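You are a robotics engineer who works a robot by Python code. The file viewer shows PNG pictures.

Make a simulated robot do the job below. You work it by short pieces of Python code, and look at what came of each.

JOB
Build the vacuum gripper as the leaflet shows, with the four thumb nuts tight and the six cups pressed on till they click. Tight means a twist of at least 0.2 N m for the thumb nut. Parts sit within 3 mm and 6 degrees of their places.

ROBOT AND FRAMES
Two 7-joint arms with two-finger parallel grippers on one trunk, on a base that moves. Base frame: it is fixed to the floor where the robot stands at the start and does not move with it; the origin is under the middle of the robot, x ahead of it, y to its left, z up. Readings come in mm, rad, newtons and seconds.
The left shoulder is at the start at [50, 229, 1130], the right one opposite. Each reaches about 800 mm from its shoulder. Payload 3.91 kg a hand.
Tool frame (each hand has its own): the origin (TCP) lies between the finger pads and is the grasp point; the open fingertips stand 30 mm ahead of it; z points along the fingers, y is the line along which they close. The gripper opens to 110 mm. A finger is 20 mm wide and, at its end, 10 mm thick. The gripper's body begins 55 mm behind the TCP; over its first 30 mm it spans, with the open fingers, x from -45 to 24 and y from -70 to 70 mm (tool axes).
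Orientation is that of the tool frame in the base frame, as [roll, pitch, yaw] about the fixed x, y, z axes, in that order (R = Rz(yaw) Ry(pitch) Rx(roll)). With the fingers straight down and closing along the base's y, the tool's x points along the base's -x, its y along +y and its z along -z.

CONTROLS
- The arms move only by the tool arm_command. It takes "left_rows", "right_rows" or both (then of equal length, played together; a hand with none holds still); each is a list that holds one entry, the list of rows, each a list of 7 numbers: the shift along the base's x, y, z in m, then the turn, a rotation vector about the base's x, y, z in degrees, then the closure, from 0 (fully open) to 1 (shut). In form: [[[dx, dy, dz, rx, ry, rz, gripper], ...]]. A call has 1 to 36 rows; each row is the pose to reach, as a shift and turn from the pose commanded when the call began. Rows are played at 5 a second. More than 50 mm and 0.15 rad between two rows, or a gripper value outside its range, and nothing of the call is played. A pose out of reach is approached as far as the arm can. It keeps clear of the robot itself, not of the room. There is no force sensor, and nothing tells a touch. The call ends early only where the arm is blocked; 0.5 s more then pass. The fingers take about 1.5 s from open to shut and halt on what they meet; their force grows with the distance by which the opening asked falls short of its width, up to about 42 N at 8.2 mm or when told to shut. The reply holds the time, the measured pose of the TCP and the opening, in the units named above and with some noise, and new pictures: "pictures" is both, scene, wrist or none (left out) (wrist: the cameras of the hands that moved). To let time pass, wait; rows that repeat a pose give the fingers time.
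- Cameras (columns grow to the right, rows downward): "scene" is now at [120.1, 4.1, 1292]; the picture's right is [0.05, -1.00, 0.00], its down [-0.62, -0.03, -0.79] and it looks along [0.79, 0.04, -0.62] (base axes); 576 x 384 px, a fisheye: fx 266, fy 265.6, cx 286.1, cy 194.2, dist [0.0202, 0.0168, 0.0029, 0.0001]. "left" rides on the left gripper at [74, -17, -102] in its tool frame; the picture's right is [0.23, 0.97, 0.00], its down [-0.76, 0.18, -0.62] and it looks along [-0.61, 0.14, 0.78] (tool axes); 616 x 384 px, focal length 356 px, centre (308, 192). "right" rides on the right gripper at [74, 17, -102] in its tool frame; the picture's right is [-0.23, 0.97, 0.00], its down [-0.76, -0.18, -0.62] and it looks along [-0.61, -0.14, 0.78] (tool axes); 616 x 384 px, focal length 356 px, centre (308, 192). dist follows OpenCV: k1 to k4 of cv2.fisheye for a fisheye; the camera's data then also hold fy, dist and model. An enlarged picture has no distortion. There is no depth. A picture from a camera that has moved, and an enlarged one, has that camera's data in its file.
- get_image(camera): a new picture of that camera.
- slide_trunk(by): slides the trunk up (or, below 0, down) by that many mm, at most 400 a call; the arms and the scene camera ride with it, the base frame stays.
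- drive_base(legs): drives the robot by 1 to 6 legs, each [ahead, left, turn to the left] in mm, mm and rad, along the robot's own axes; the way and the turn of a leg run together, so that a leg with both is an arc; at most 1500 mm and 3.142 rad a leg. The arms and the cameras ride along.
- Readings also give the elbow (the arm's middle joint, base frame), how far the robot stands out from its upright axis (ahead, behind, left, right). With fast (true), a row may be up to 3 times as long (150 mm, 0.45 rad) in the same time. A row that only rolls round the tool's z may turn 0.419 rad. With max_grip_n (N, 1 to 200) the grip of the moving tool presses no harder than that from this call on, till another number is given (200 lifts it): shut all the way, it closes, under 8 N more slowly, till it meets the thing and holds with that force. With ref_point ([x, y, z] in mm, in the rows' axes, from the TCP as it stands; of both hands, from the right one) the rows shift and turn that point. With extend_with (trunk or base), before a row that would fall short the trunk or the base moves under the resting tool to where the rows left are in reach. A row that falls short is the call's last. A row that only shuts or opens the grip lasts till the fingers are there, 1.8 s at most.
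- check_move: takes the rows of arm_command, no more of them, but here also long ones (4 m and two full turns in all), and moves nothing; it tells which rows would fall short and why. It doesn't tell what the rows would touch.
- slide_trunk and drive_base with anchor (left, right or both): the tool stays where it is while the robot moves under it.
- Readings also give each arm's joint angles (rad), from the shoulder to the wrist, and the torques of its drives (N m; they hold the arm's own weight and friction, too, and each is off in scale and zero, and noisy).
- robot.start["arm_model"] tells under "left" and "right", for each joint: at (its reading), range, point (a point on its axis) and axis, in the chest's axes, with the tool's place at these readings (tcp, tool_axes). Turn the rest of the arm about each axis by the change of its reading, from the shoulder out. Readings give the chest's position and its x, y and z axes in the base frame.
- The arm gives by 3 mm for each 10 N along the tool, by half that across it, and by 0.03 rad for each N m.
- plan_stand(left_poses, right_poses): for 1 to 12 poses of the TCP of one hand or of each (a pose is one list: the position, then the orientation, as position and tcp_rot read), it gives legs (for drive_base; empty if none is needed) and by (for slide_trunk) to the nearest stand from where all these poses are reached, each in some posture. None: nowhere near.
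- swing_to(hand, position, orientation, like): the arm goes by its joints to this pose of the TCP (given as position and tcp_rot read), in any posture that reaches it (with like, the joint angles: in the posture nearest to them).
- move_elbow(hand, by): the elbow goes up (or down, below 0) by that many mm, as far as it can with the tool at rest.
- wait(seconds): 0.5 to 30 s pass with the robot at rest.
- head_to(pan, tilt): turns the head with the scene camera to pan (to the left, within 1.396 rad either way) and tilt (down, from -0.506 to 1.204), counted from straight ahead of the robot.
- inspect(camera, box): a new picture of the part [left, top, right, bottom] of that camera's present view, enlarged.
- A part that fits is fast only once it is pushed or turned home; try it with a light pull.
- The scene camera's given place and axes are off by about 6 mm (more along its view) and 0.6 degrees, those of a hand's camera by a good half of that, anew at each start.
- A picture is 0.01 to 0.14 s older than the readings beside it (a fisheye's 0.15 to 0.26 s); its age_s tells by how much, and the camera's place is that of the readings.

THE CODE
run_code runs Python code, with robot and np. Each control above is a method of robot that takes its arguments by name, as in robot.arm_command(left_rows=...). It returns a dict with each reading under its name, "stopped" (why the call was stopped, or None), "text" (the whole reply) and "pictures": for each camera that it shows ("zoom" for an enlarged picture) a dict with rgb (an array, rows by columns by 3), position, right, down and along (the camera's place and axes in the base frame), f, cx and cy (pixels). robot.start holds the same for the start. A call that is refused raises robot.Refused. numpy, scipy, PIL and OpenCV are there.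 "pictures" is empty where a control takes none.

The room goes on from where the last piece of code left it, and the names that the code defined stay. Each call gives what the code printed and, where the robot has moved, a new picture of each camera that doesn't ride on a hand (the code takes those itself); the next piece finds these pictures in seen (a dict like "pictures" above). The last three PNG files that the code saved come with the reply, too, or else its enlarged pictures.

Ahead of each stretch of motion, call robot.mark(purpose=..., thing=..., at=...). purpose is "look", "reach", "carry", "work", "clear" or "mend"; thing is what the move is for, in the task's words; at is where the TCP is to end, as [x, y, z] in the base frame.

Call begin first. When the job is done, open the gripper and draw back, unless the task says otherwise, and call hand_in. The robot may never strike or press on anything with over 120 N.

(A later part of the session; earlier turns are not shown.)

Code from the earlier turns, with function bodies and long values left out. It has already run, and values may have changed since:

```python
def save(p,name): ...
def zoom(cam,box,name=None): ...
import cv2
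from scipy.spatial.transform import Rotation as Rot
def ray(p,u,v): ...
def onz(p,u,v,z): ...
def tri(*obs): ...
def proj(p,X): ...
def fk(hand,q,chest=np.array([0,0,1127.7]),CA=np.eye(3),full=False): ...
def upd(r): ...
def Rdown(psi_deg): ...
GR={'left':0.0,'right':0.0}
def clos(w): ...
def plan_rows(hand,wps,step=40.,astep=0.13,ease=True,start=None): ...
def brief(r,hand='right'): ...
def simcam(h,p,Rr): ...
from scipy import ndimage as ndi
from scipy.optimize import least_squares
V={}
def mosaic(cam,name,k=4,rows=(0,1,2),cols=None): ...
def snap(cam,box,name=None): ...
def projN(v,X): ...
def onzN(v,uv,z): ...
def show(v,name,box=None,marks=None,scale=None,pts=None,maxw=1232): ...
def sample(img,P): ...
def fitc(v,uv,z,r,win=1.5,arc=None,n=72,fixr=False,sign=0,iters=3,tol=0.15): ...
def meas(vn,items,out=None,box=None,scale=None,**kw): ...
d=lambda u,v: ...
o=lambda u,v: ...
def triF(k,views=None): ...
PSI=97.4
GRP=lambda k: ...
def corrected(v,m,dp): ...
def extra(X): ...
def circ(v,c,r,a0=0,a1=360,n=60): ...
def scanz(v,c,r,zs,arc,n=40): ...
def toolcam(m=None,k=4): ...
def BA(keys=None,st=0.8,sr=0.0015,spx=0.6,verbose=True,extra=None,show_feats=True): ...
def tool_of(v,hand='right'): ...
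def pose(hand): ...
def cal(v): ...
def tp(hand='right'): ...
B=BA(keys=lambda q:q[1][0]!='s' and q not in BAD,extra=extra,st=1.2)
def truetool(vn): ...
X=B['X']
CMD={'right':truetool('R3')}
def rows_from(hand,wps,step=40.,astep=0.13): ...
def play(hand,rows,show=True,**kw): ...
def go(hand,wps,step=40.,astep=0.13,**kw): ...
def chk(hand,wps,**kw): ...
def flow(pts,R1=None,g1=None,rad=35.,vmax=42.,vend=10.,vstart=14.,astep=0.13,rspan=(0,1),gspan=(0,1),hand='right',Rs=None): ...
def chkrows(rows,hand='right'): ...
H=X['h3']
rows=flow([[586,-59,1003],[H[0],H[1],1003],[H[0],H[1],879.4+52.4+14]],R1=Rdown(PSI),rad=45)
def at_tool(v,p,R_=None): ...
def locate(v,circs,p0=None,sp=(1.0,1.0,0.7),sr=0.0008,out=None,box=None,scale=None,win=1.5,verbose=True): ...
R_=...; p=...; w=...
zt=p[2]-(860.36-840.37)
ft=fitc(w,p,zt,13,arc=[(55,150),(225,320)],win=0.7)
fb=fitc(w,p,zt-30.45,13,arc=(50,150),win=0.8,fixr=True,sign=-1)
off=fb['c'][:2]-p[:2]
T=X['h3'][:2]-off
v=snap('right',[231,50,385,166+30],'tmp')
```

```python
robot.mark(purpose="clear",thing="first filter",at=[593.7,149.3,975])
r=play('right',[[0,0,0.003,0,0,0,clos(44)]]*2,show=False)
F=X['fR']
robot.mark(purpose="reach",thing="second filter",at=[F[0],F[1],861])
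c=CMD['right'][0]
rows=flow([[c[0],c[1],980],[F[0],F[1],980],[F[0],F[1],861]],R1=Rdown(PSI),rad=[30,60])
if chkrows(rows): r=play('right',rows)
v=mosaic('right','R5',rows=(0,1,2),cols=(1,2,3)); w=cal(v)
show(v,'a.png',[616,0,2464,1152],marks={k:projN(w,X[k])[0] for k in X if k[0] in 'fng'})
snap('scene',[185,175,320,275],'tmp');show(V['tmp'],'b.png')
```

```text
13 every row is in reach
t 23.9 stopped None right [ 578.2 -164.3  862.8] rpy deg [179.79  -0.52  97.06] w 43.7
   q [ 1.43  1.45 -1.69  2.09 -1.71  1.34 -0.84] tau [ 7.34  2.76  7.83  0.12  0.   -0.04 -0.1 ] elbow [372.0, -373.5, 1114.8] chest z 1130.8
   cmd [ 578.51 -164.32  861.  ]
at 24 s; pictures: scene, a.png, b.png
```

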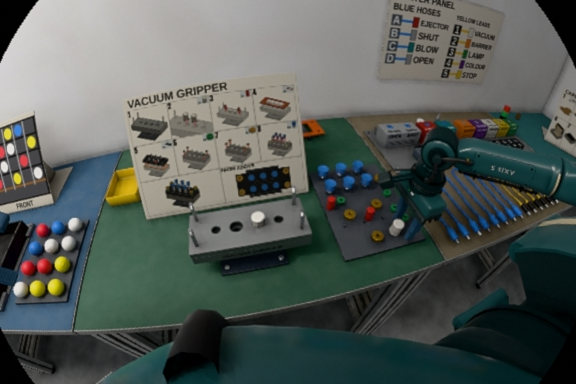

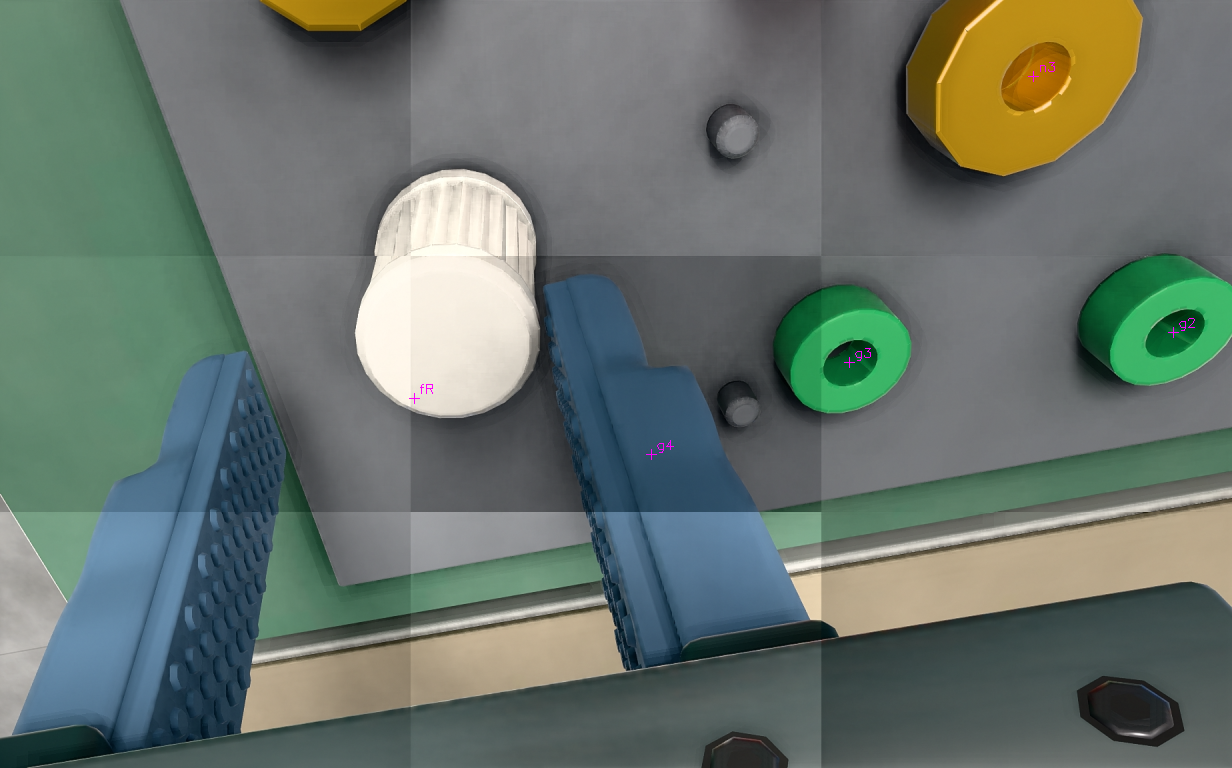

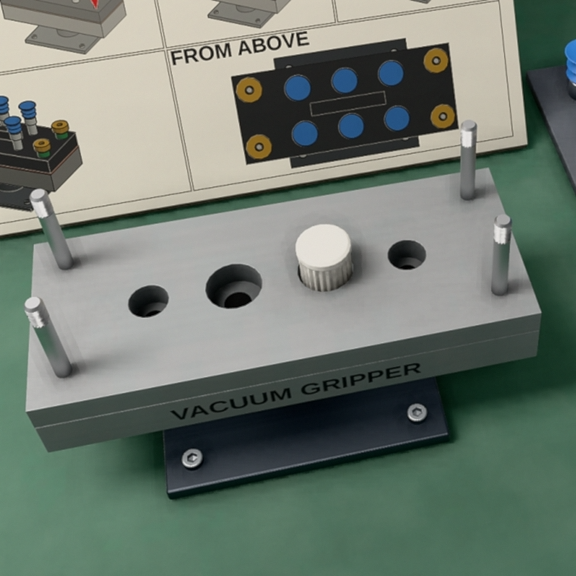

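```python
p,R_,w=locate(V['R5'],[(X['n3'],4.43,{}),(X['g3'],4.43,{}),(X['g2'],4.43,{})],win=1.2)
ft=fitc(w,(616+448*1.5,332*1.5),840.37,13,arc=[(55,150),(200,350)],win=1.2); print('top',ft['c'],ft['r'],ft['inl'])
fb=fitc(w,ft['c'],809.9,13,arc=(40,160),win=2,fixr=True,sign=-1); print('bottom',fb['c'],fb['r'],fb['inl'])
show(w,'a.png',[1050,200,1550,700],pts=[ft['E'],fb['E']],scale=2)
show(B['V']['R3'],'b.png',[1050,900,1450,1100],pts=[circ(B['V']['R3'],[*X['fR'][:2],809.9],13)],scale=2)
print(X['fR'])
```

```text
located [ 577.59 -165.08  861.41] cmd [ 578.51 -164.32  861.  ] rot [-0.11  0.05  0.87] tilt [1.95 7.62] fit ['0.04/1.00', '0.03/1.00', '0.04/1.00']
top [ 584.68 -154.55  840.37] 13.46118546142757 0.9183673469387755
bottom [ 586.73 -154.43  809.9 ] 13 1.0
[ 578.51 -164.32  840.37]
at 24 s; pictures: a.png, b.png
```

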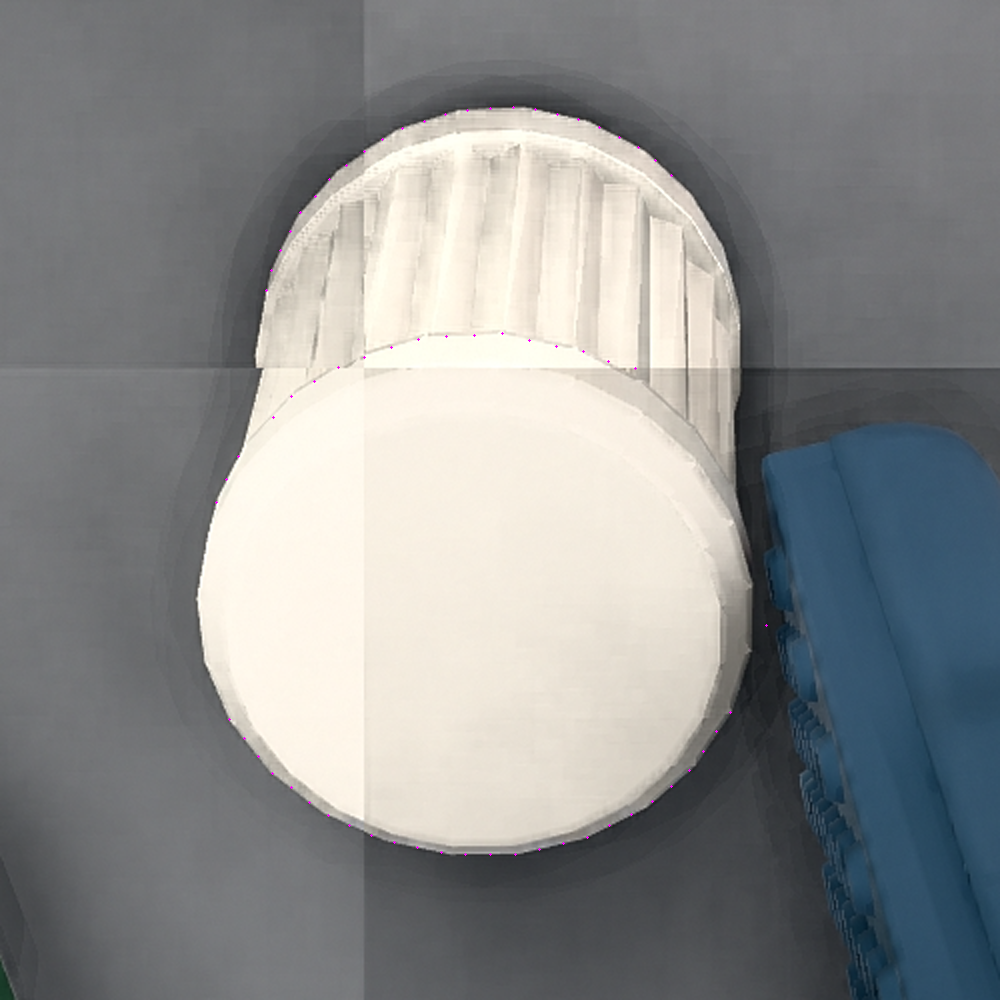

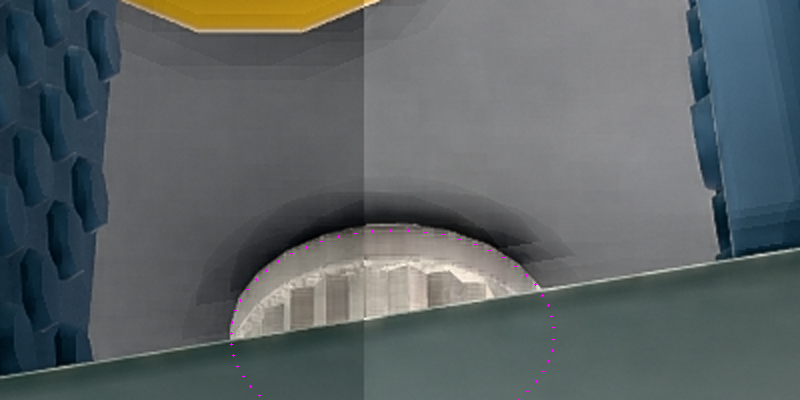

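```python
r=upd(robot.get_image(camera='right')); print(r['t'])
v=snap('right',[245,50,399,146+40],'tmp'); w=at_tool(v,p)
ft=fitc(w,ft['c'],840.37,13,arc=[(160,380)],win=2,fixr=True); print('top',ft['c'],ft['r'],ft['inl'])
fb=fitc(w,ft['c'],809.9,13,arc=(40,160),win=2,fixr=True,sign=-1); print('bottom',fb['c'],fb['r'],fb['inl'])
show(w,'a.png',pts=[ft['E'],fb['E']],scale=2)
```

```text
Traceback (most recent call last):
  File "code36", line 2, in <module>
    r=upd(robot.get_image(camera='right')); print(r['t'])
                                                  ~^^^^^
KeyError: 't'
at 24 s; pictures: none, as the robot has not moved
```

```python
v=snap('right',[245,50,399,146+40],'tmp'); w=at_tool(v,p)
ft=fitc(w,ft['c'],840.37,13,arc=[(160,380)],win=2,fixr=True); print('top',ft['c'],ft['r'],ft['inl'])
fb=fitc(w,ft['c'],809.9,13,arc=(40,160),win=2,fixr=True,sign=-1); print('bottom',fb['c'],fb['r'],fb['inl'])
show(w,'a.png',pts=[ft['E'],fb['E']],scale=2)
```

```text
top [ 584.52 -155.03  840.37] 13 0.75
bottom [ 586.89 -154.38  809.9 ] 13 1.0
at 24 s; pictures: a.png
```

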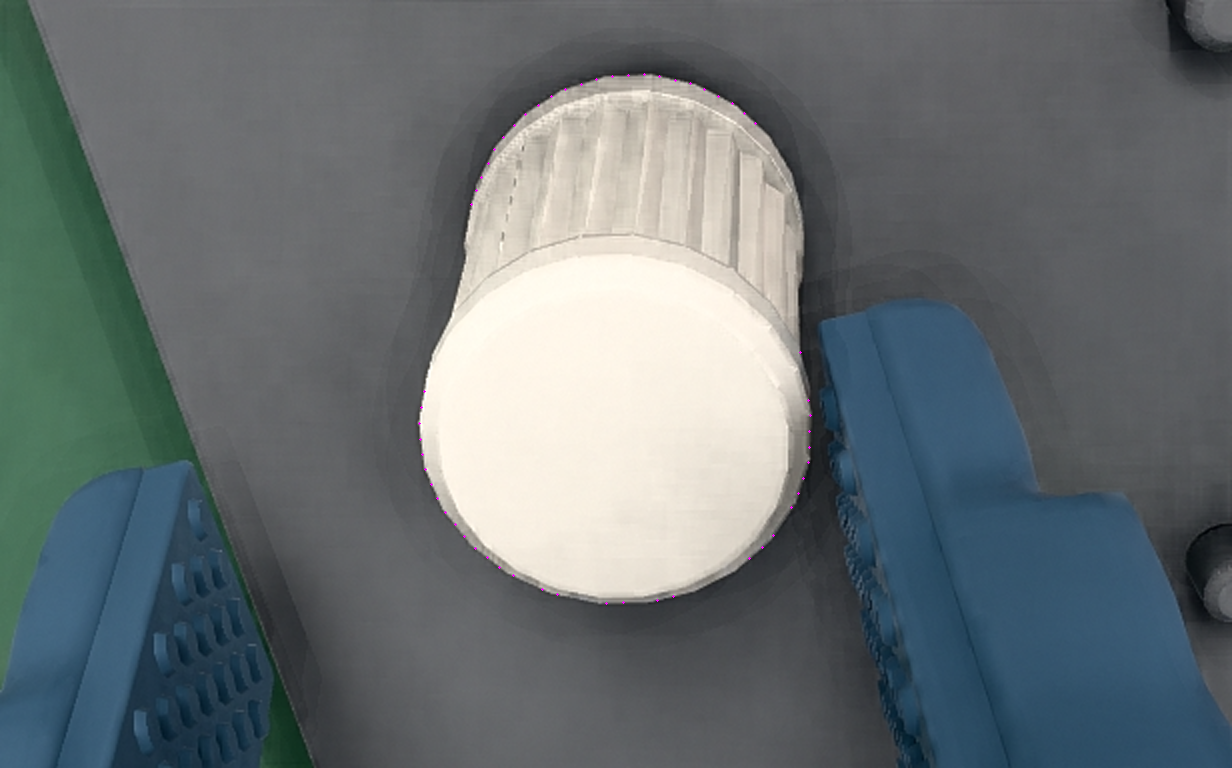

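```python
CMD['right']=(p,CMD['right'][1])
robot.mark(purpose="mend",thing="second filter",at=[586.9,-154.4,861])
r=go('right',[dict(p=[586.9,-154.4,861],n=3)])
robot.mark(purpose="reach",thing="second filter",at=[586.9,-154.4,861])
r=play('right',[[0,0,0,0,0,0,1.0]],max_grip_n=25)
v=mosaic('right','R6',rows=(0,1,2),cols=(1,2,3))
p,R_,w=locate(v,[(X['n3'],4.43,{}),(X['g3'],4.43,{}),(X['g2'],4.43,{}),(X['n1'],4.43,{})],win=1.2)
ft=fitc(w,p,840.37,13,arc=[(55,150),(225,320)],win=0.7); print('top',ft['c'],ft['r'],ft['inl'])
fb=fitc(w,p,809.9,13,arc=(40,160),win=1,fixr=True,sign=-1); print('bottom',fb['c'],fb['r'],fb['inl'])
show(w,'a.png',[1000,250,1500,800],pts=[ft['E'],fb['E']],scale=1.6)
```

```text
t 25.0 stopped None right [ 587.6 -153.8  862.8] rpy deg [179.79  -0.52  97.06] w 43.7
   q [ 1.43  1.4  -1.68  2.06 -1.71  1.35 -0.82] tau [ 7.35  2.    8.12 -0.3   0.03 -0.08 -0.14] elbow [385.9, -369.2, 1118.3] chest z 1130.8
   cmd [ 586.9 -154.4  861. ]
t 26.3 stopped None right [ 587.7 -153.8  862.8] rpy deg [179.79  -0.52  97.06] w 24.6
   q [ 1.43  1.4  -1.68  2.06 -1.71  1.35 -0.82] tau [ 7.68  2.2   7.93  0.08  0.03 -0.05 -0.09] elbow [385.9, -369.2, 1118.3] chest z 1130.8
   cmd [ 586.9 -154.4  861. ]
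located [ 587.53 -154.11  861.87] cmd [ 586.9 -154.4  861. ] rot [-0.3 -0.7  0.6] tilt [1.45 7.01] fit ['0.05/1.00', '0.03/1.00', '0.05/1.00', '0.03/0.65']
top [ 587.97 -154.12  840.37] 12.82205574779526 1.0
bottom [ 587.39 -154.31  809.9 ] 13 0.7916666666666666
at 26 s; pictures: scene, a.png
```

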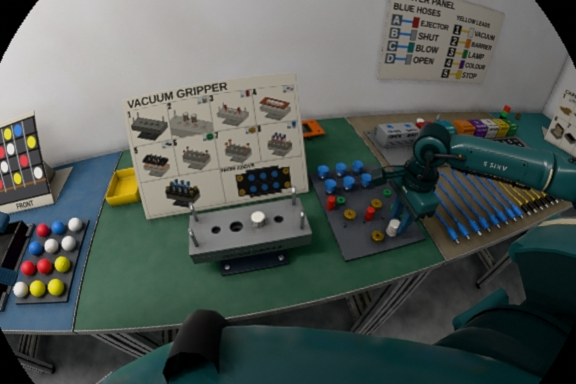

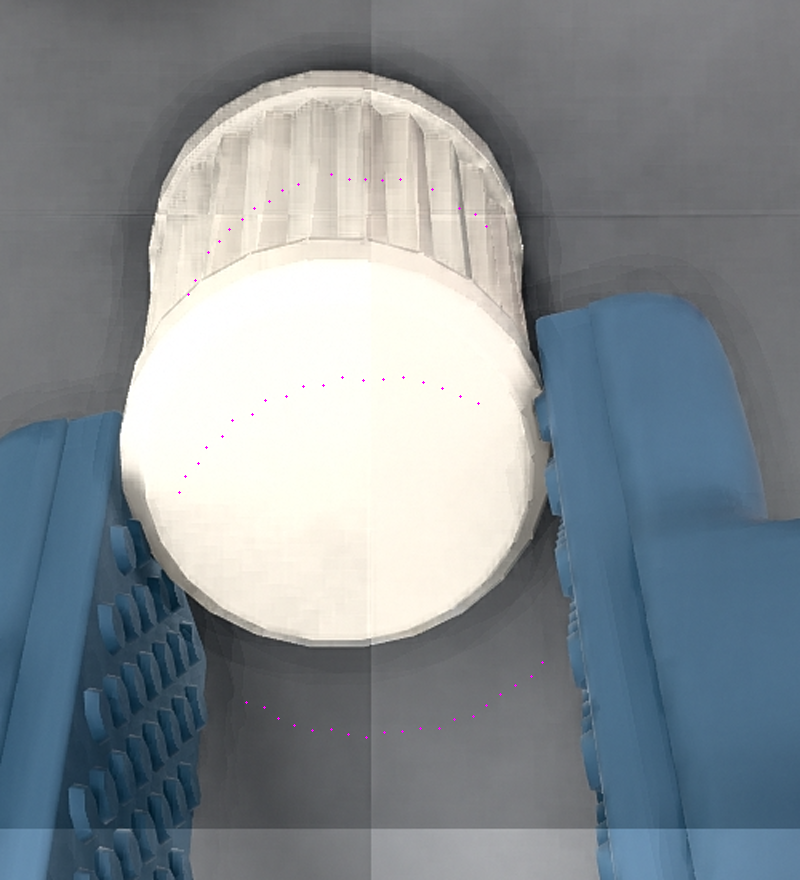

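```python
import inspect as _ins
def fitc(v,uv,z,r,win=1.5,arc=None,n=72,fixr=False,sign=0,iters=3,tol=0.15,gmin=6.):
    c=onzN(v,uv,z)[0][:2] if len(uv)==2 else np.array(uv[:2],float)
    th=np.radians(np.linspace(0,360,n,endpoint=False) if arc is None else np.concatenate([np.linspace(a,b,max(8,int(n*abs(b-a)/360))) for a,b in np.atleast_2d(arc)]))
    u0=projN(v,np.r_[c,z])[0]; rad=int(np.linalg.norm(projN(v,np.r_[c,z]+v['right']*(r+win*2+3))[0]-u0)*1.5)+8
    x0,y0=max(0,int(u0[0])-rad),max(0,int(u0[1])-rad)
    sub=v['rgb'][y0:max(0,int(u0[1])+rad),x0:max(0,int(u0[0])+rad)]
    if min(sub.shape[:2])<5: return None
    sub=cv2.GaussianBlur(sub.astype(np.float32),(0,0),0.8)
    for it in range(iters):
        w=win*(1,0.55,0.35,0.3,0.3)[it]; w=max(w,0.35)
        s=np.linspace(-w,w,41)
        D=np.c_[np.cos(th),np.sin(th)]
        P=c+D[:,None,:]*(r+s)[None,:,None]
        UV=projN(v,np.c_[P.reshape(-1,2),np.full(P.shape[0]*P.shape[1],z)]).reshape(len(th),len(s),2)
        I=sample(sub,UV-[x0,y0]); G=np.gradient(ndi.gaussian_filter1d(I,1.5,axis=1),axis=1)
        g=np.linalg.norm(G,axis=2) if sign==0 else sign*G.mean(2)*1.7
        g=g/np.linalg.norm(UV[:,1]-UV[:,0],axis=1)[:,None]   # per pixel
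        k=np.argmax(g,1); ok=(k>0)&(k<len(s)-1)&(g.max(1)>gmin)
        H_,W_=v['rgb'].shape[:2]; ok&=(UV[:,20,0]>2)&(UV[:,20,0]<W_-3)&(UV[:,20,1]>2)&(UV[:,20,1]<H_-3)
        k=np.clip(k,1,len(s)-2); i=np.arange(len(th))
        a,b,cc=g[i,k-1],g[i,k],g[i,k+1]; off=np.clip(0.5*(a-cc)/(a-2*b+cc-1e-9),-1,1)
        E=(c+D*(r+s[k]+off*(s[1]-s[0]))[:,None])[ok]
        if len(E)<6: return None
        f=(lambda x:np.linalg.norm(E-x[:2],axis=1)-(r if fixr else x[2]))
        sol=least_squares(f,np.r_[c,r],loss='soft_l1',f_scale=tol*2); sol=least_squares(f,sol.x,loss='cauchy',f_scale=tol)
        c=sol.x[:2]; r=r if fixr else sol.x[2]
    res=f(sol.x); inl=np.abs(res)<2*tol
    return dict(c=np.r_[c,z],r=r,uv=projN(v,np.r_[c,z])[0],inl=inl.sum()/len(th),rms=float(np.sqrt(np.mean(res[inl]**2))) if inl.any() else 9,E=projN(v,np.c_[E,np.full(len(E),z)])[inl])
def pf(n,f): print(n,None if f is None else (f['c'],'r %.2f inl %.2f rms %.2f'%(f['r'],f['inl'],f['rms'])))
ft=fitc(w,(1000+335/1.6,250+453/1.6),840.37,13,arc=[(170,340)],win=1.5,fixr=True); pf('top',ft)
fb=fitc(w,ft['c'],809.9,13,arc=(30,170),win=2,fixr=True,sign=-1); pf('bottom',fb)
print('in tool',R_.inv().apply(ft['c']-p),R_.inv().apply(fb['c']-p))
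show(w,'a.png',[1000,250,1500,800],pts=[ft['E'],fb['E']],scale=1.6)
```

```text
top (array([ 586.64, -146.81,  840.37]), 'r 13.00 inl 0.88 rms 0.08')
bottom (array([ 586.49, -146.86,  809.9 ]), 'r 13.00 inl 1.00 rms 0.05')
in tool [ 7.2  -0.02 21.55] [ 6.97 -0.24 52.02]
at 26 s; pictures: a.png
```

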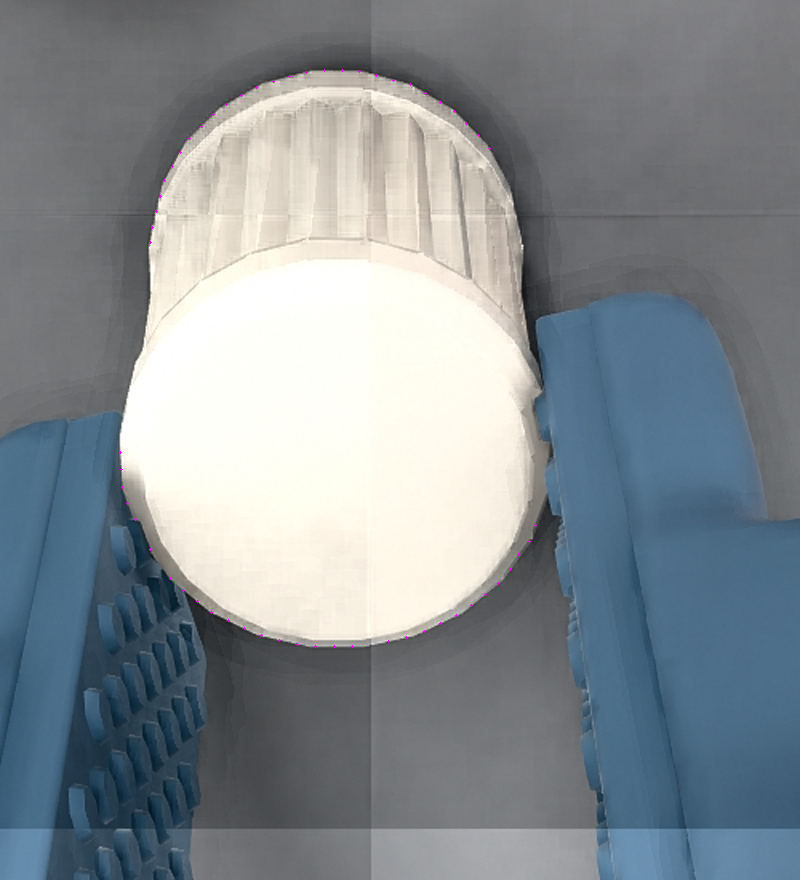

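```python
def flow(pts,R1=None,g1=None,rad=35.,vmax=34.,vend=6.,vstart=12.,astep=0.12,rspan=(0,1),gspan=(0,1),hand='right',acc=10.,dec=4.5):
    p0,R0=CMD[hand];g0=GR[hand];R1=R0 if R1 is None else R1;g1=g0 if g1 is None else g1
    P=[p0]+[np.array(p,float) for p in pts]; C=[P[0]]
    rads=rad if np.ndim(rad) else [rad]*len(P)
    for i in range(1,len(P)-1):
        a,b=P[i-1]-P[i],P[i+1]-P[i];la,lb=np.linalg.norm(a),np.linalg.norm(b)
        ra=min(rads[i-1],la*(0.9 if i==1 else .5));rb=min(rads[i-1],lb*(0.9 if i==len(P)-2 else .5))
        A_,B_=P[i]+a/la*ra,P[i]+b/lb*rb
        C+=[(1-t)**2*A_+2*t*(1-t)*P[i]+t*t*B_ for t in np.linspace(0,1,15)]
    C.append(P[-1]);C=np.array(C); s=np.r_[0,np.cumsum(np.linalg.norm(np.diff(C,axis=0),axis=1))];Lt=s[-1]
    rv=(R1*R0.inv()).as_rotvec();ang=np.linalg.norm(rv)
    ss=np.linspace(0,Lt,600)
    vv=np.minimum(vmax,np.minimum(np.sqrt(vstart**2+2*acc*ss),np.sqrt(vend**2+2*dec*(Lt-ss))))
    if ang>1e-6:
        inr=(ss>=rspan[0]*Lt-1e-9)&(ss<=rspan[1]*Lt+1e-9); vv=np.where(inr,np.minimum(vv,astep/ang*(rspan[1]-rspan[0])*Lt),vv)
    tt=np.r_[0,np.cumsum(np.diff(ss)/(0.5*(vv[1:]+vv[:-1])))];n=max(1,int(np.ceil(tt[-1])))
    rows=[]
    for t in np.linspace(0,tt[-1],n+1)[1:]:
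        si=np.interp(t,tt,ss);p=np.array([np.interp(si,s,C[:,k]) for k in range(3)]);u=si/Lt
        fr=np.clip((u-rspan[0])/(rspan[1]-rspan[0]),0,1);fg=np.clip((u-gspan[0])/(gspan[1]-gspan[0]),0,1)
        rows.append([float(x) for x in list((p-p0)/1000)+list(np.degrees(rv*fr))+[np.clip(g0+(g1-g0)*fg,0,1)]])
    return rows
def run(rows,hand='right',**kw):
    if chkrows(rows,hand): return play(hand,rows,**kw)
    raise RuntimeError('not in reach')
off=np.array([586.55,-146.83])-p[:2]; hz=p[2]-808
CMD['right']=(p,CMD['right'][1])
H=X['h2'];T=H[:2]-off
robot.mark(purpose="carry",thing="second filter",at=[T[0],T[1],865.5+hz])
r=run(flow([[p[0],p[1],1018],[T[0],T[1],1018],[T[0],T[1],879.4+hz+14]],rad=[60,35]))
v=mosaic('right','R7',cols=(1,2)); 
p,R_,w=locate(v,[(X['h2'],13.36,dict(arc=(20,175))),(X['h1'],9.4,dict(arc=(190,365)))])
zt=p[2]-21.5
ft=fitc(w,p[:2].tolist()+[0]+np.r_[off,0],zt,13,arc=[(170,340)],win=1.2,fixr=True); pf('top',ft)
fb=fitc(w,ft['c'],zt-30.45,13,arc=(50,150),win=0.8,fixr=True,sign=-1); pf('bottom',fb)
print('in tool',R_.inv().apply(ft['c']-p),R_.inv().apply(fb['c']-p),'hole',H)
show(w,'a.png',[900,0,1600,900],pts=[ft['E'],fb['E'],circ(w,H,13.36)],scale=1.2)
```

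```text
19 every row is in reach
t 30.5 stopped None right [589.9 184.8 946.8] rpy deg [179.85  -0.52  97.17] w 24.6
   q [ 1.62  0.36 -1.62  1.71 -1.53  1.52 -0.14] tau [13.77  1.4   8.42 -0.71 -0.08 -0.15 -0.03] elbow [562.5, -113.5, 1146.1] chest z 1133.0
   cmd [589.53 185.65 947.27]
located [589.3  185.52 946.93] cmd [589.53 185.65 947.27] rot [-0.05  0.02  0.39] tilt [0.58 6.12] fit ['0.09/1.00', '0.06/0.89']
top (array([588.56, 193.26, 925.43]), 'r 13.00 inl 0.79 rms 0.14')
bottom (array([588.22, 192.8 , 894.98]), 'r 13.00 inl 1.00 rms 0.04')
in tool [ 7.64  0.21 21.55] [ 7.04 -0.22 51.99] hole [588.55 192.92 879.4 ]
at 30 s; pictures: scene, a.png
```

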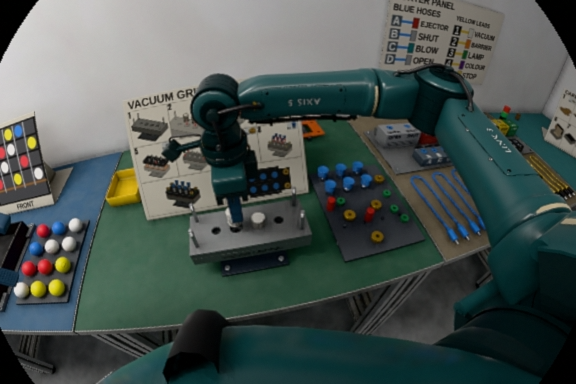

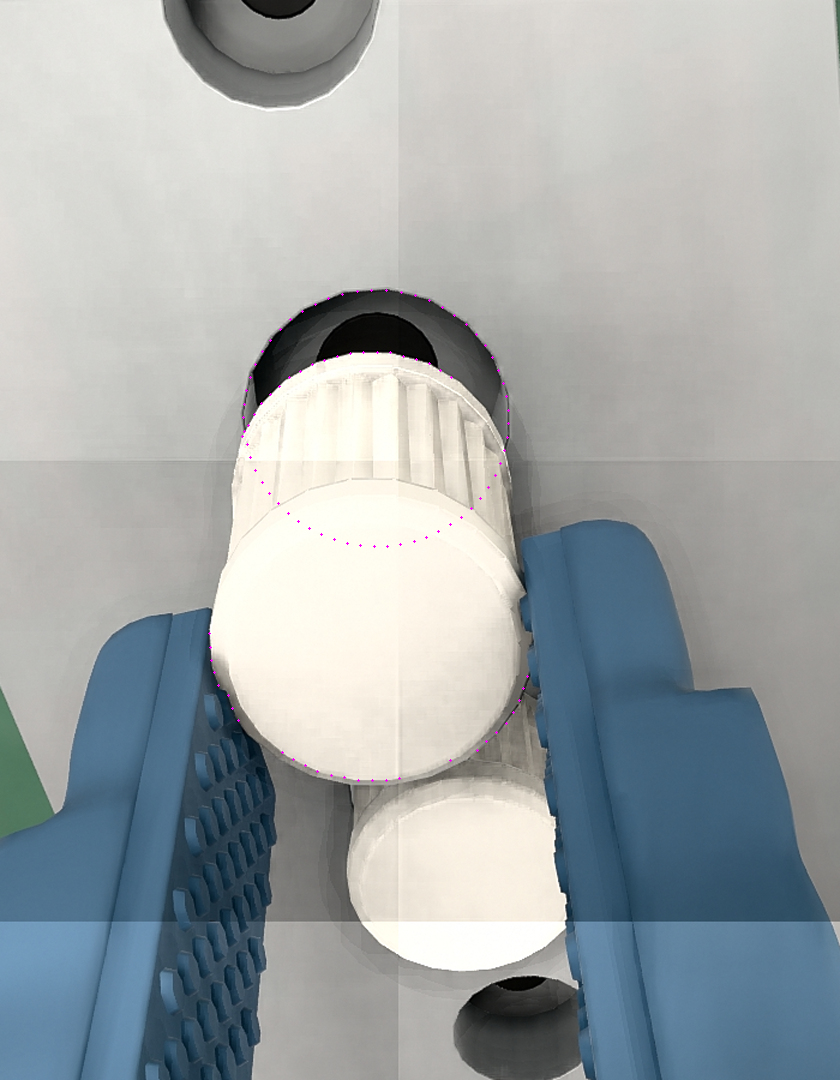

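```python
print('h1 floor',scanz(w,X['h1'],9.4,np.arange(850,875,0.1),(230,310)))
CMD['right']=(p,CMD['right'][1]); T=p[:2]+H[:2]-fb['c'][:2]
r=go('right',[dict(p=[T[0],T[1],940],n=2),dict(p=[T[0],T[1],917.5],step=5.7)])
v=mosaic('right','R8',cols=(1,2)); p,R_,w=locate(v,[(X['h2'],13.36,dict(arc=(30,160))),(X['h1'],9.4,{}),(X['h4'],9.4,dict(arc=(200,340)))],p0=CMD['right'][0]+[0,0,2],sp=(1,1,2))
print('foot z',p[2]-hz)
show(w,'a.png',[900,0,1600,1000],scale=1)
w1=B['V']['R1']
for nm,uv in (('r1',(831,380)),('r2',(1152,517))):
    az=None
    for z in (838,840,842):
        c=onzN(w1,uv,z)[0]; az=np.degrees(np.arctan2(*(c-w1['position'])[[1,0]]))
        f=fitc(w1,uv,z,9,arc=(az-95,az+95),win=1.5); pf(nm+' top',f)
    f=fitc(w1,f['c'],809.5,9,arc=(az+110,az+250),win=3,fixr=True); pf(nm+' bottom',f)
```

```text
h1 floor [(865.4, 18.4), (867.0, 8.8), (866.7, 8.6), (871.2, 2.1), (871.5, 2.0)]
t 31.9 stopped None right [590.8 185.8 919.7] rpy deg [179.62  -0.52  97.06] w 24.6
   q [ 1.58  0.36 -1.65  1.71 -1.58  1.49 -0.14] tau [12.28  1.23  7.26 -0.63 -0.16 -0.32 -0.04] elbow [563.0, -114.4, 1134.1] chest z 1133.1
   cmd [589.63 185.65 917.5 ]
located [590.05 185.12 919.12] cmd [589.63 185.65 917.5 ] rot [ 0.31 -0.27  2.91] tilt [4.1  7.26] fit ['0.11/1.00', '0.07/0.62', '0.05/0.96']
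foot z 865.243174684846
r1 top (array([ 634.22, -103.16,  838.  ]), 'r 9.04 inl 1.00 rms 0.07')
r1 top (array([ 633.38, -102.56,  840.  ]), 'r 8.99 inl 1.00 rms 0.07')
r1 top (array([ 632.55, -101.95,  842.  ]), 'r 8.94 inl 1.00 rms 0.07')
r1 bottom (array([ 633.38, -102.7 ,  809.5 ]), 'r 9.00 inl 0.93 rms 0.06')
r2 top (array([677.81, -19.33, 838.  ]), 'r 8.97 inl 0.97 rms 0.07')
r2 top (array([676.73, -19.19, 840.  ]), 'r 8.92 inl 0.97 rms 0.07')
r2 top (array([675.66, -19.04, 842.  ]), 'r 8.87 inl 0.97 rms 0.07')
r2 bottom (array([676.6, -19.3, 809.5]), 'r 9.00 inl 0.93 rms 0.07')
at 32 s; pictures: scene, a.png
```

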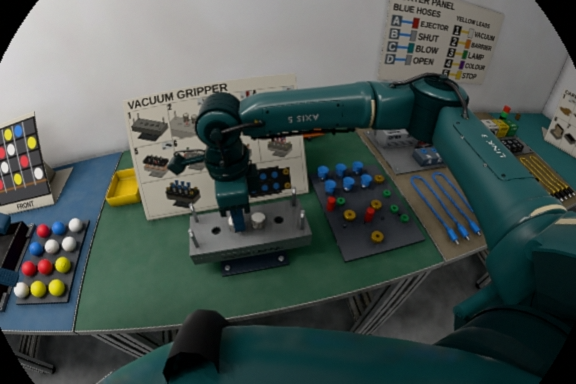

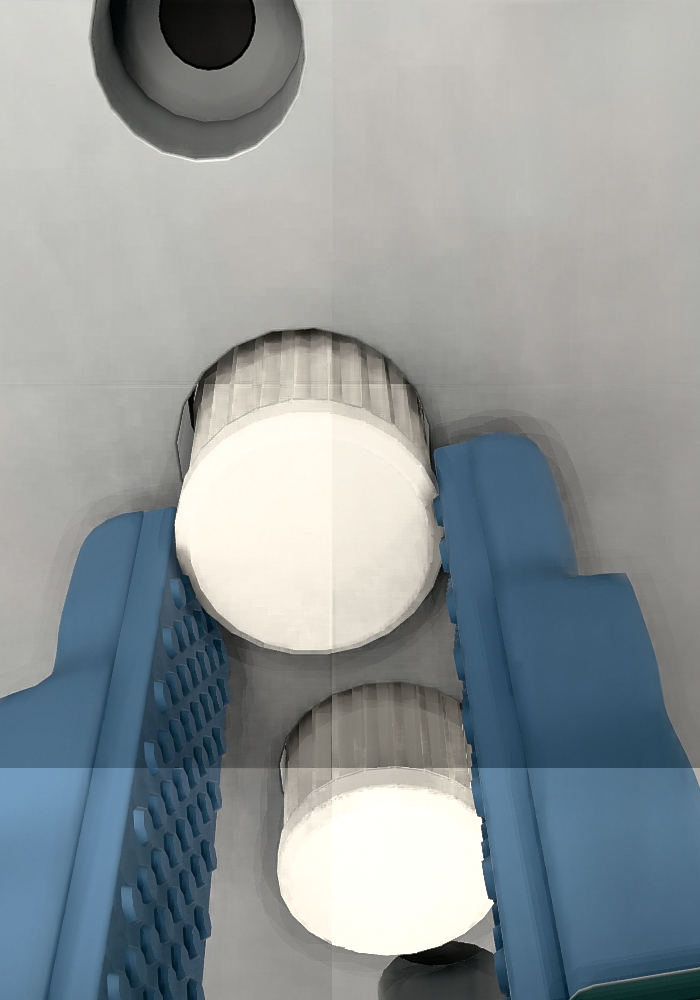

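```python
X['r1']=np.array([633.4,-102.65,840.1]);X['r2']=np.array([676.65,-19.25,840.1])
robot.mark(purpose="clear",thing="second filter",at=[589.6,185.6,990])
r=play('right',[[0,0,0.002,0,0,0,clos(42)]]*2,show=False)
F=X['r1']
robot.mark(purpose="reach",thing="first red valve",at=[F[0],F[1],859])
c=CMD['right'][0]
r=run(flow([[c[0],c[1],995],[F[0],F[1],995],[F[0],F[1],897]],rad=[30,60],g1=clos(38),gspan=(0.3,0.7)))
def nb(names,p=None,v=None):
    out=[]
    for k in names: out.append((X[k],{'n':4.43,'g':4.43,'c':13.97}[k[0]],{}))
    return out
v=mosaic('right','R9'); 
p,R_,w=locate(v,nb(['n3','g3','g2','n2','n1','g4','c2','c3']),win=1.2)
ft=fitc(w,F,840.1,9,arc=[(175,375)],win=1.5,fixr=True); pf('top',ft)
show(w,'a.png',[0,0,2464,1152],pts=[ft['E']],marks={k:projN(w,X[k])[0] for k in X if k[0] in 'ngc'})
```

```text
16 every row is in reach
t 36.1 stopped None right [ 636.  -102.7  897.8] rpy deg [179.85  -0.11  97.29] w 37.5
   q [ 1.51  1.19 -1.64  1.92 -1.63  1.46 -0.76] tau [ 9.97  1.11  8.26 -0.22  0.   -0.11 -0.05] elbow [441.7, -332.8, 1119.8] chest z 1129.1
   cmd [ 633.4  -102.65  897.  ]
located [ 634.59 -103.28  897.11] cmd [ 633.4  -102.65  897.  ] rot [-4.05 -0.    1.8 ] tilt [1.16 1.  ] fit ['0.06/1.00', '0.08/0.65', '0.55/0.36', '0.14/0.99', '0.06/1.00', '0.08/0.78', '0.06/1.00']
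top (array([ 633.38, -102.41,  840.1 ]), 'r 9.00 inl 1.00 rms 0.09')
at 36 s; pictures: scene, a.png
```

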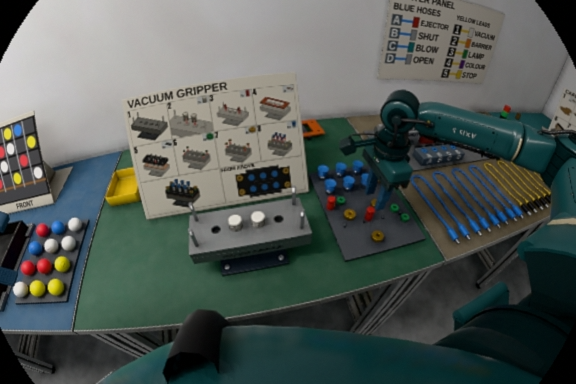

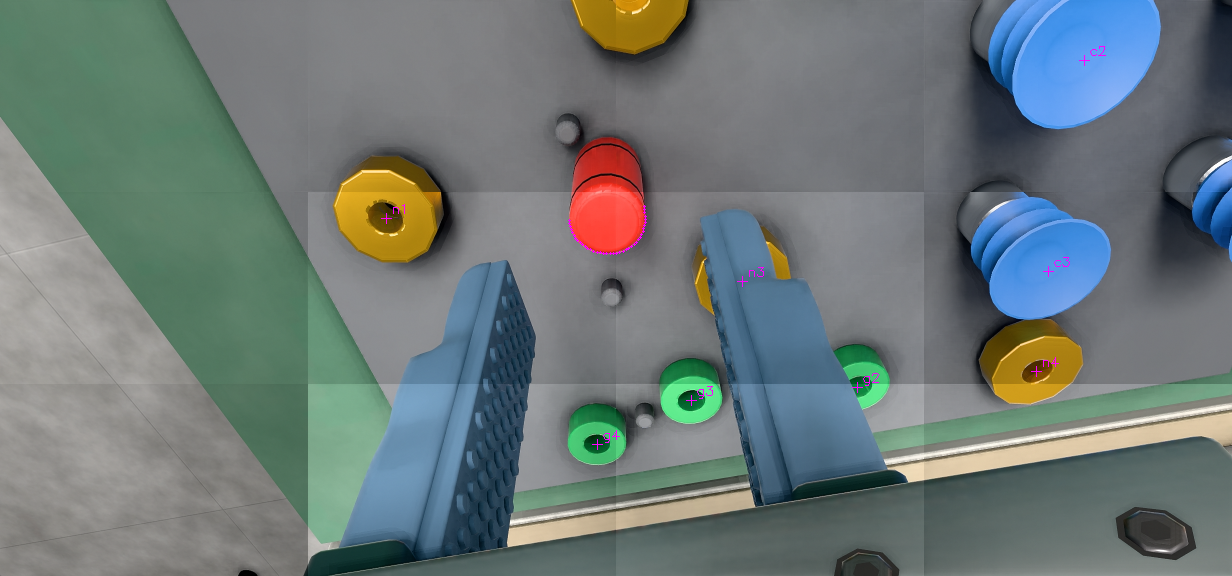

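```python
p,R_,w=locate(V['R9'],nb(['g3','n1','g4','c3','n4']),win=1.2)
CMD['right']=(p,CMD['right'][1])
r=go('right',[dict(p=[F[0],F[1],875],n=2),dict(p=[F[0],F[1],859],step=8)])
r=play('right',[[0,0,0,0,0,0,1.0]],max_grip_n=25)
def inhand(w,p,R_,zt,zb,r,off=(0,0),out=None,box=[1000,200,1500,850]):
    c0=np.r_[p[:2]+off,0]; az=np.degrees(np.arctan2(*(c0-w['position'])[[1,0]]))
    ft=fitc(w,c0,zt,r,arc=(az-50,az+50),win=1.2,fixr=True); pf('top',ft)
    fb=fitc(w,c0,zb,r,arc=(az+115,az+245),win=1.2,fixr=True); pf('bottom',fb)
    print('in tool',R_.inv().apply(ft['c']-p),R_.inv().apply(fb['c']-p))
    if out: show(w,out,box,pts=[ft['E'],fb['E']],scale=1.5)
    return ft,fb
v=mosaic('right','R10')
p,R_,w=locate(v,nb(['n1','g3','g4']),win=1.0)
ft,fb=inhand(w,p,R_,840.1,809.5,9,out='a.png')
show(w,'b.png',[0,0,2464,1152],marks={k:projN(w,X[k])[0] for k in X if k[0] in 'ngc'})
```

```text
located [ 634.64 -103.51  897.  ] cmd [ 633.4  -102.65  897.  ] rot [-3.3   0.33  1.99] tilt [0.83 1.75] fit ['0.05/1.00', '0.07/0.99', '0.03/1.00', '0.04/1.00', '0.11/1.00']
t 37.2 stopped None right [ 632.1 -103.2  860.1] rpy deg [179.97  -0.11  97.29] w 37.5
   q [ 1.44  1.17 -1.68  1.9  -1.7   1.36 -0.75] tau [10.3   1.83  8.43  0.05 -0.03 -0.14 -0.12] elbow [446.7, -331.0, 1112.4] chest z 1133.2
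   cmd [ 633.4  -102.65  859.  ]
t 38.4 stopped None right [ 632.6 -102.   860.4] rpy deg [179.91  -0.46  97.23] w 16.6
   q [ 1.44  1.17 -1.68  1.9  -1.7   1.36 -0.75] tau [10.19  1.38  8.18 -0.07 -0.07  0.02 -0.04] elbow [446.7, -331.0, 1112.4] chest z 1133.3
   cmd [ 633.4  -102.65  859.  ]
located [ 631.5  -102.81  858.47] cmd [ 633.4  -102.65  859.  ] rot [  2.31 -19.64   3.31] tilt [20.12  9.37] fit ['0.11/0.96', '0.63/0.33', '0.32/0.54']
top (array([ 632.01, -103.43,  840.1 ]), 'r 9.00 inl 1.00 rms 0.07')
bottom (array([ 632.32, -103.37,  809.5 ]), 'r 9.00 inl 1.00 rms 0.06')
in tool [-0.8   0.04 18.37] [-0.99 -0.29 48.97]
at 38 s; pictures: scene, a.png, b.png
```

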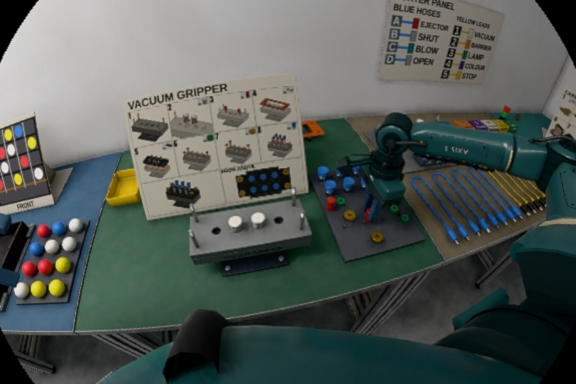

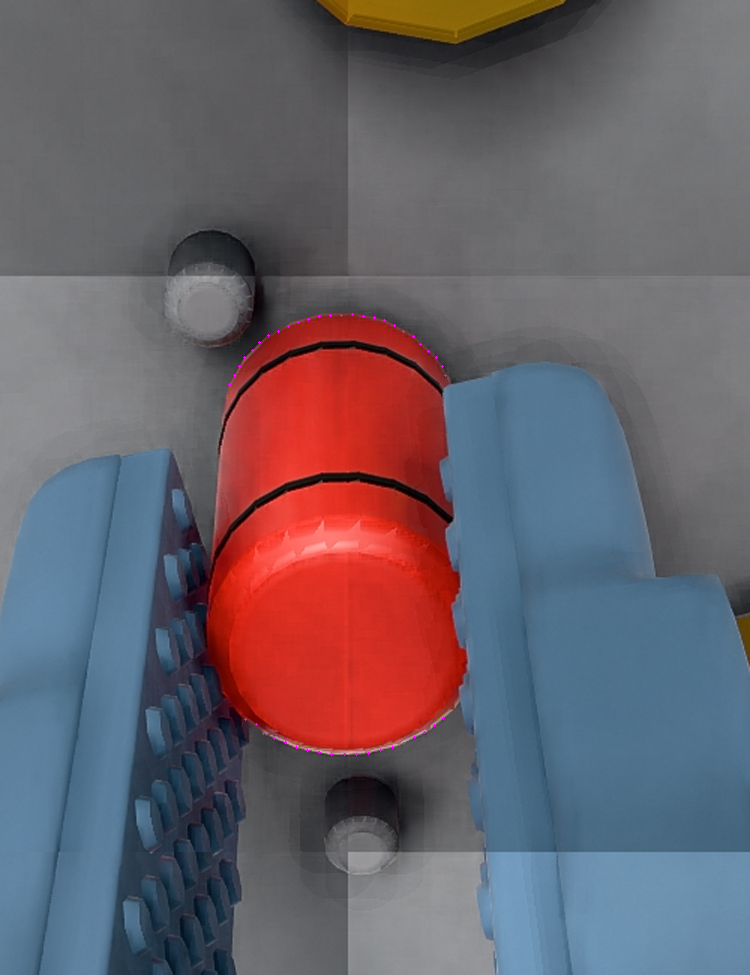

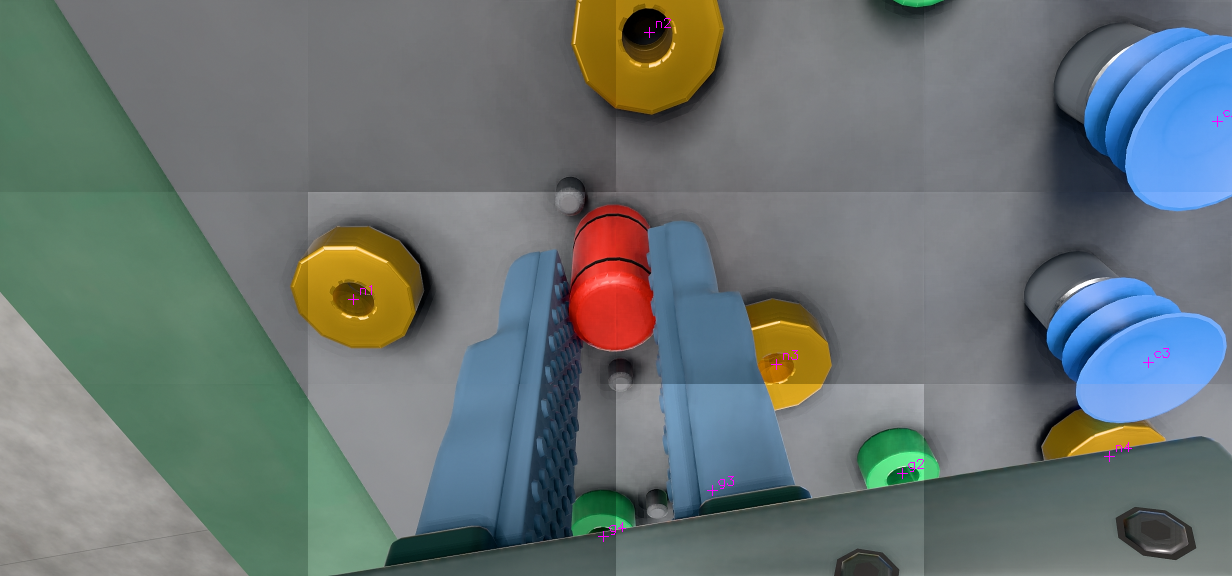

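```python
def occl_mask(width,k=4,held=None):
    tc=toolcam(B['M']['right'],k); m=np.zeros((384*k,616*k),np.uint8)
    cv2.fillPoly(m,[(np.array([[600,1150],[2400,860],[2464,880],[2464,1536],[0,1536],[0,1250]])*k/4).astype(np.int32)],1)
    for s in (-1,1):
        for y1,z0,z1 in ((12,10,30.5),(19,-55,16)):
            P=np.array([[x,s*(width/2+y),z] for x in (-11,11) for y in (-0.3,y1) for z in (z0,z1)])
            cv2.fillConvexPoly(m,cv2.convexHull(projN(tc,P).astype(np.int32)),1)
    if held is not None:
        r,z0,z1=held; th=np.linspace(0,2*np.pi,24)
        P=np.array([[r*np.cos(t),r*np.sin(t),z] for t in th for z in (z0,z1)])
        cv2.fillConvexPoly(m,cv2.convexHull(projN(tc,P).astype(np.int32)),1)
    return m
def visible(v,c,r,mask,w):
    uv=circ(w,c,r+0.8,0,360,73)[:-1]; H_,W_=mask.shape
    ok=(uv[:,0]>3)&(uv[:,0]<W_-4)&(uv[:,1]>3)&(uv[:,1]<H_-4)&((np.array(c)-w['position'])@w['along']>20)
    iu=np.clip(uv,0,[W_-1,H_-1]).astype(int); ok&=mask[iu[:,1],iu[:,0]]==0; ok&=v['rgb'][iu[:,1],iu[:,0]].sum(1)>0
    return ok
def locate(v,circs,p0=None,sp=(1.0,1.0,0.7),sr=0.0015,out=None,box=None,scale=None,win=1.5,verbose=True,held=None,minvis=0.95):
    if p0 is None: p0=0.7*CMD['right'][0]+0.3*tool_of(v)[0]
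    w0=at_tool(v,p0); w=w0; x=np.zeros(6)
    if v['rgb'].shape[0]==1536:
        mask=occl_mask(v['read']['right_width'],held=held)
        circs=[(c,r,kw) for c,r,kw in circs if 'arc' in kw or visible(v,c,r,mask,w0).mean()>=minvis]
    for it in range(2):
        Es=[]
        for c,r,kw in circs:
            kk=dict(win=win if it==0 else 0.7,fixr=True);kk.update(kw)
            f=fitc(w,c,c[2],r,**kk)
            if f is not None and f['inl']>0.55 and len(f['E'])>5: Es.append((np.array(c),r,f['E'],f['inl']))
        def mk(x): return corrected(w0,np.zeros(6),np.r_[x[:3],x[3:]*1e-3])
        def res(x):
            ww=mk(x); o=[(np.linalg.norm(onzN(ww,E,c[2])-c,axis=1)-r)/0.08/np.sqrt(max(1,len(E)/12)) for c,r,E,_ in Es]
            o=[np.sign(e)*np.sqrt(2*np.log1p(e*e/2)) for e in o]
            return np.concatenate(o+[x[:3]/np.array(sp),x[3:]/(sr*1e3)])
        sol=least_squares(res,x);x=sol.x;w=mk(x)
    dR=Rot.from_rotvec(x[3:]*1e-3); R_=dR*tool_of(v)[1]
    tc=toolcam(B['M']['right']); p=w['position']-R_.apply(tc['position'])
    if verbose:
        print('located',p,'cmd',CMD['right'][0],'rot',x[3:],'tilt',R_.apply([0,0,1])[:2]*1e3,'fit',[('%.2f/%.2f'%(np.sqrt(np.mean((np.linalg.norm(onzN(w,E,c[2])-c,axis=1)-r)**2)),il)) for c,r,E,il in Es])
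    if out: show(w,out,box=box,pts=[E for _,_,E,_ in Es],scale=scale)
    return p,R_,w
TRAY=['n1','n2','n3','n4','g1','g2','g3','g4','c1','c2','c3','c4','c5','c6']
p,R_,w=locate(V['R10'],nb(TRAY),win=1.2,held=(10,16,52))
ft,fb=inhand(w,p,R_,840.1,809.5,9)
off=fb['c'][:2]-p[:2]; hz=p[2]-808; dzt=p[2]-840.1; dzb=p[2]-809.5
CMD['right']=(p,CMD['right'][1])
H=X['h1'];T=H[:2]-off
robot.mark(purpose="carry",thing="first red valve",at=[T[0],T[1],865.5+hz])
r=run(flow([[p[0],p[1],1015],[T[0],T[1],1015],[T[0],T[1],879.4+hz+12]],rad=[60,35]))
v=mosaic('right','R11'); w=at_tool(v,CMD['right'][0])
show(w,'a.png',[0,0,2464,1152],pts=[circ(w,H,9.4)])
```

```text
located [ 632.74 -102.12  858.49] cmd [ 633.4  -102.65  859.  ] rot [0.25 0.87 1.9 ] tilt [-0.37  7.28] fit ['0.07/1.00', '0.04/1.00']
top (array([ 632.78, -102.8 ,  840.1 ]), 'r 9.00 inl 1.00 rms 0.12')
bottom (array([ 632.59, -102.79,  809.5 ]), 'r 9.00 inl 1.00 rms 0.05')
in tool [-0.82 -0.06 18.38] [-1.   -0.26 48.98]
19 every row is in reach
t 42.6 stopped None right [585.2 232.6 941.8] rpy deg [179.91  -0.34  97.23] w 16.6
   q [ 1.62  0.21 -1.63  1.59 -1.52  1.51 -0.12] tau [14.09  1.5   8.52 -1.27  0.01 -0.09 -0.13] elbow [565.9, -69.2, 1147.2] chest z 1132.3
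   cmd [583.92 233.27 941.89]
at 43 s; pictures: scene, a.png
```

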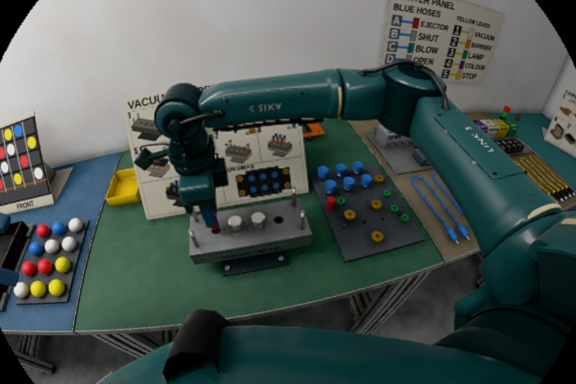

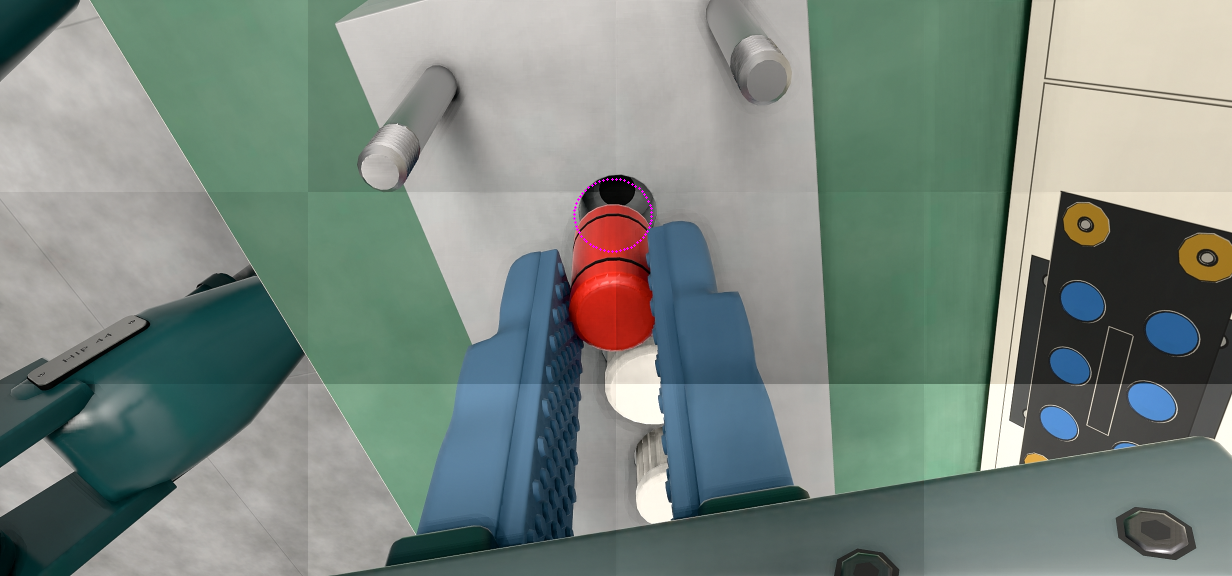

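```python
p,R_,w=locate(V['R11'],[(X['h1'],9.4,dict(arc=(15,185)))],win=1.8,sp=(1.2,1.2,0.5))
ft,fb=inhand(w,p,R_,p[2]-dzt,p[2]-dzb,9,off=off)
for k,uv in (('sFL',d(381,172)),('sBL',d(766,80))):
    f=fitc(w,uv,929,3.0,win=0.5); pf(k,f)
show(w,'a.png',[650,0,1650,760],pts=[circ(w,H,9.4),fb['E'],f['E']])
CMD['right']=(p,CMD['right'][1]); T=p[:2]+H[:2]-fb['c'][:2]
r=go('right',[dict(p=[T[0],T[1],935],n=2),dict(p=[T[0],T[1],865.4+hz-2],step=5.5)])
v=mosaic('right','R12',cols=(1,2)); show(v,'b.png',[616,0,1848,1000])
```

```text
located [582.75 232.28 941.7 ] cmd [583.92 233.27 941.89] rot [-0.09  0.19 -0.13] tilt [-0.    6.66] fit ['0.06/1.00']
top (array([582.71, 231.9 , 923.31]), 'r 9.00 inl 1.00 rms 0.10')
bottom (array([582.69, 231.71, 892.71]), 'r 9.00 inl 1.00 rms 0.06')
in tool [-0.49 -0.11 18.39] [-0.88 -0.17 48.99]
sFL (array([548.31, 266.18, 929.  ]), 'r 2.98 inl 0.93 rms 0.04')
sBL (array([610.28, 273.56, 929.  ]), 'r 2.99 inl 0.96 rms 0.06')
t 44.1 stopped None right [584.3 233.7 917.2] rpy deg [-179.97   -0.17   97.23] w 16.6
   q [ 1.58  0.2  -1.66  1.57 -1.56  1.48 -0.13] tau [12.6   0.42  7.38 -1.05 -0.41 -0.64 -0.06] elbow [566.6, -63.1, 1131.9] chest z 1133.5
   cmd [583.83 233.18 913.89]
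at 44 s; pictures: scene, a.png, b.png
```

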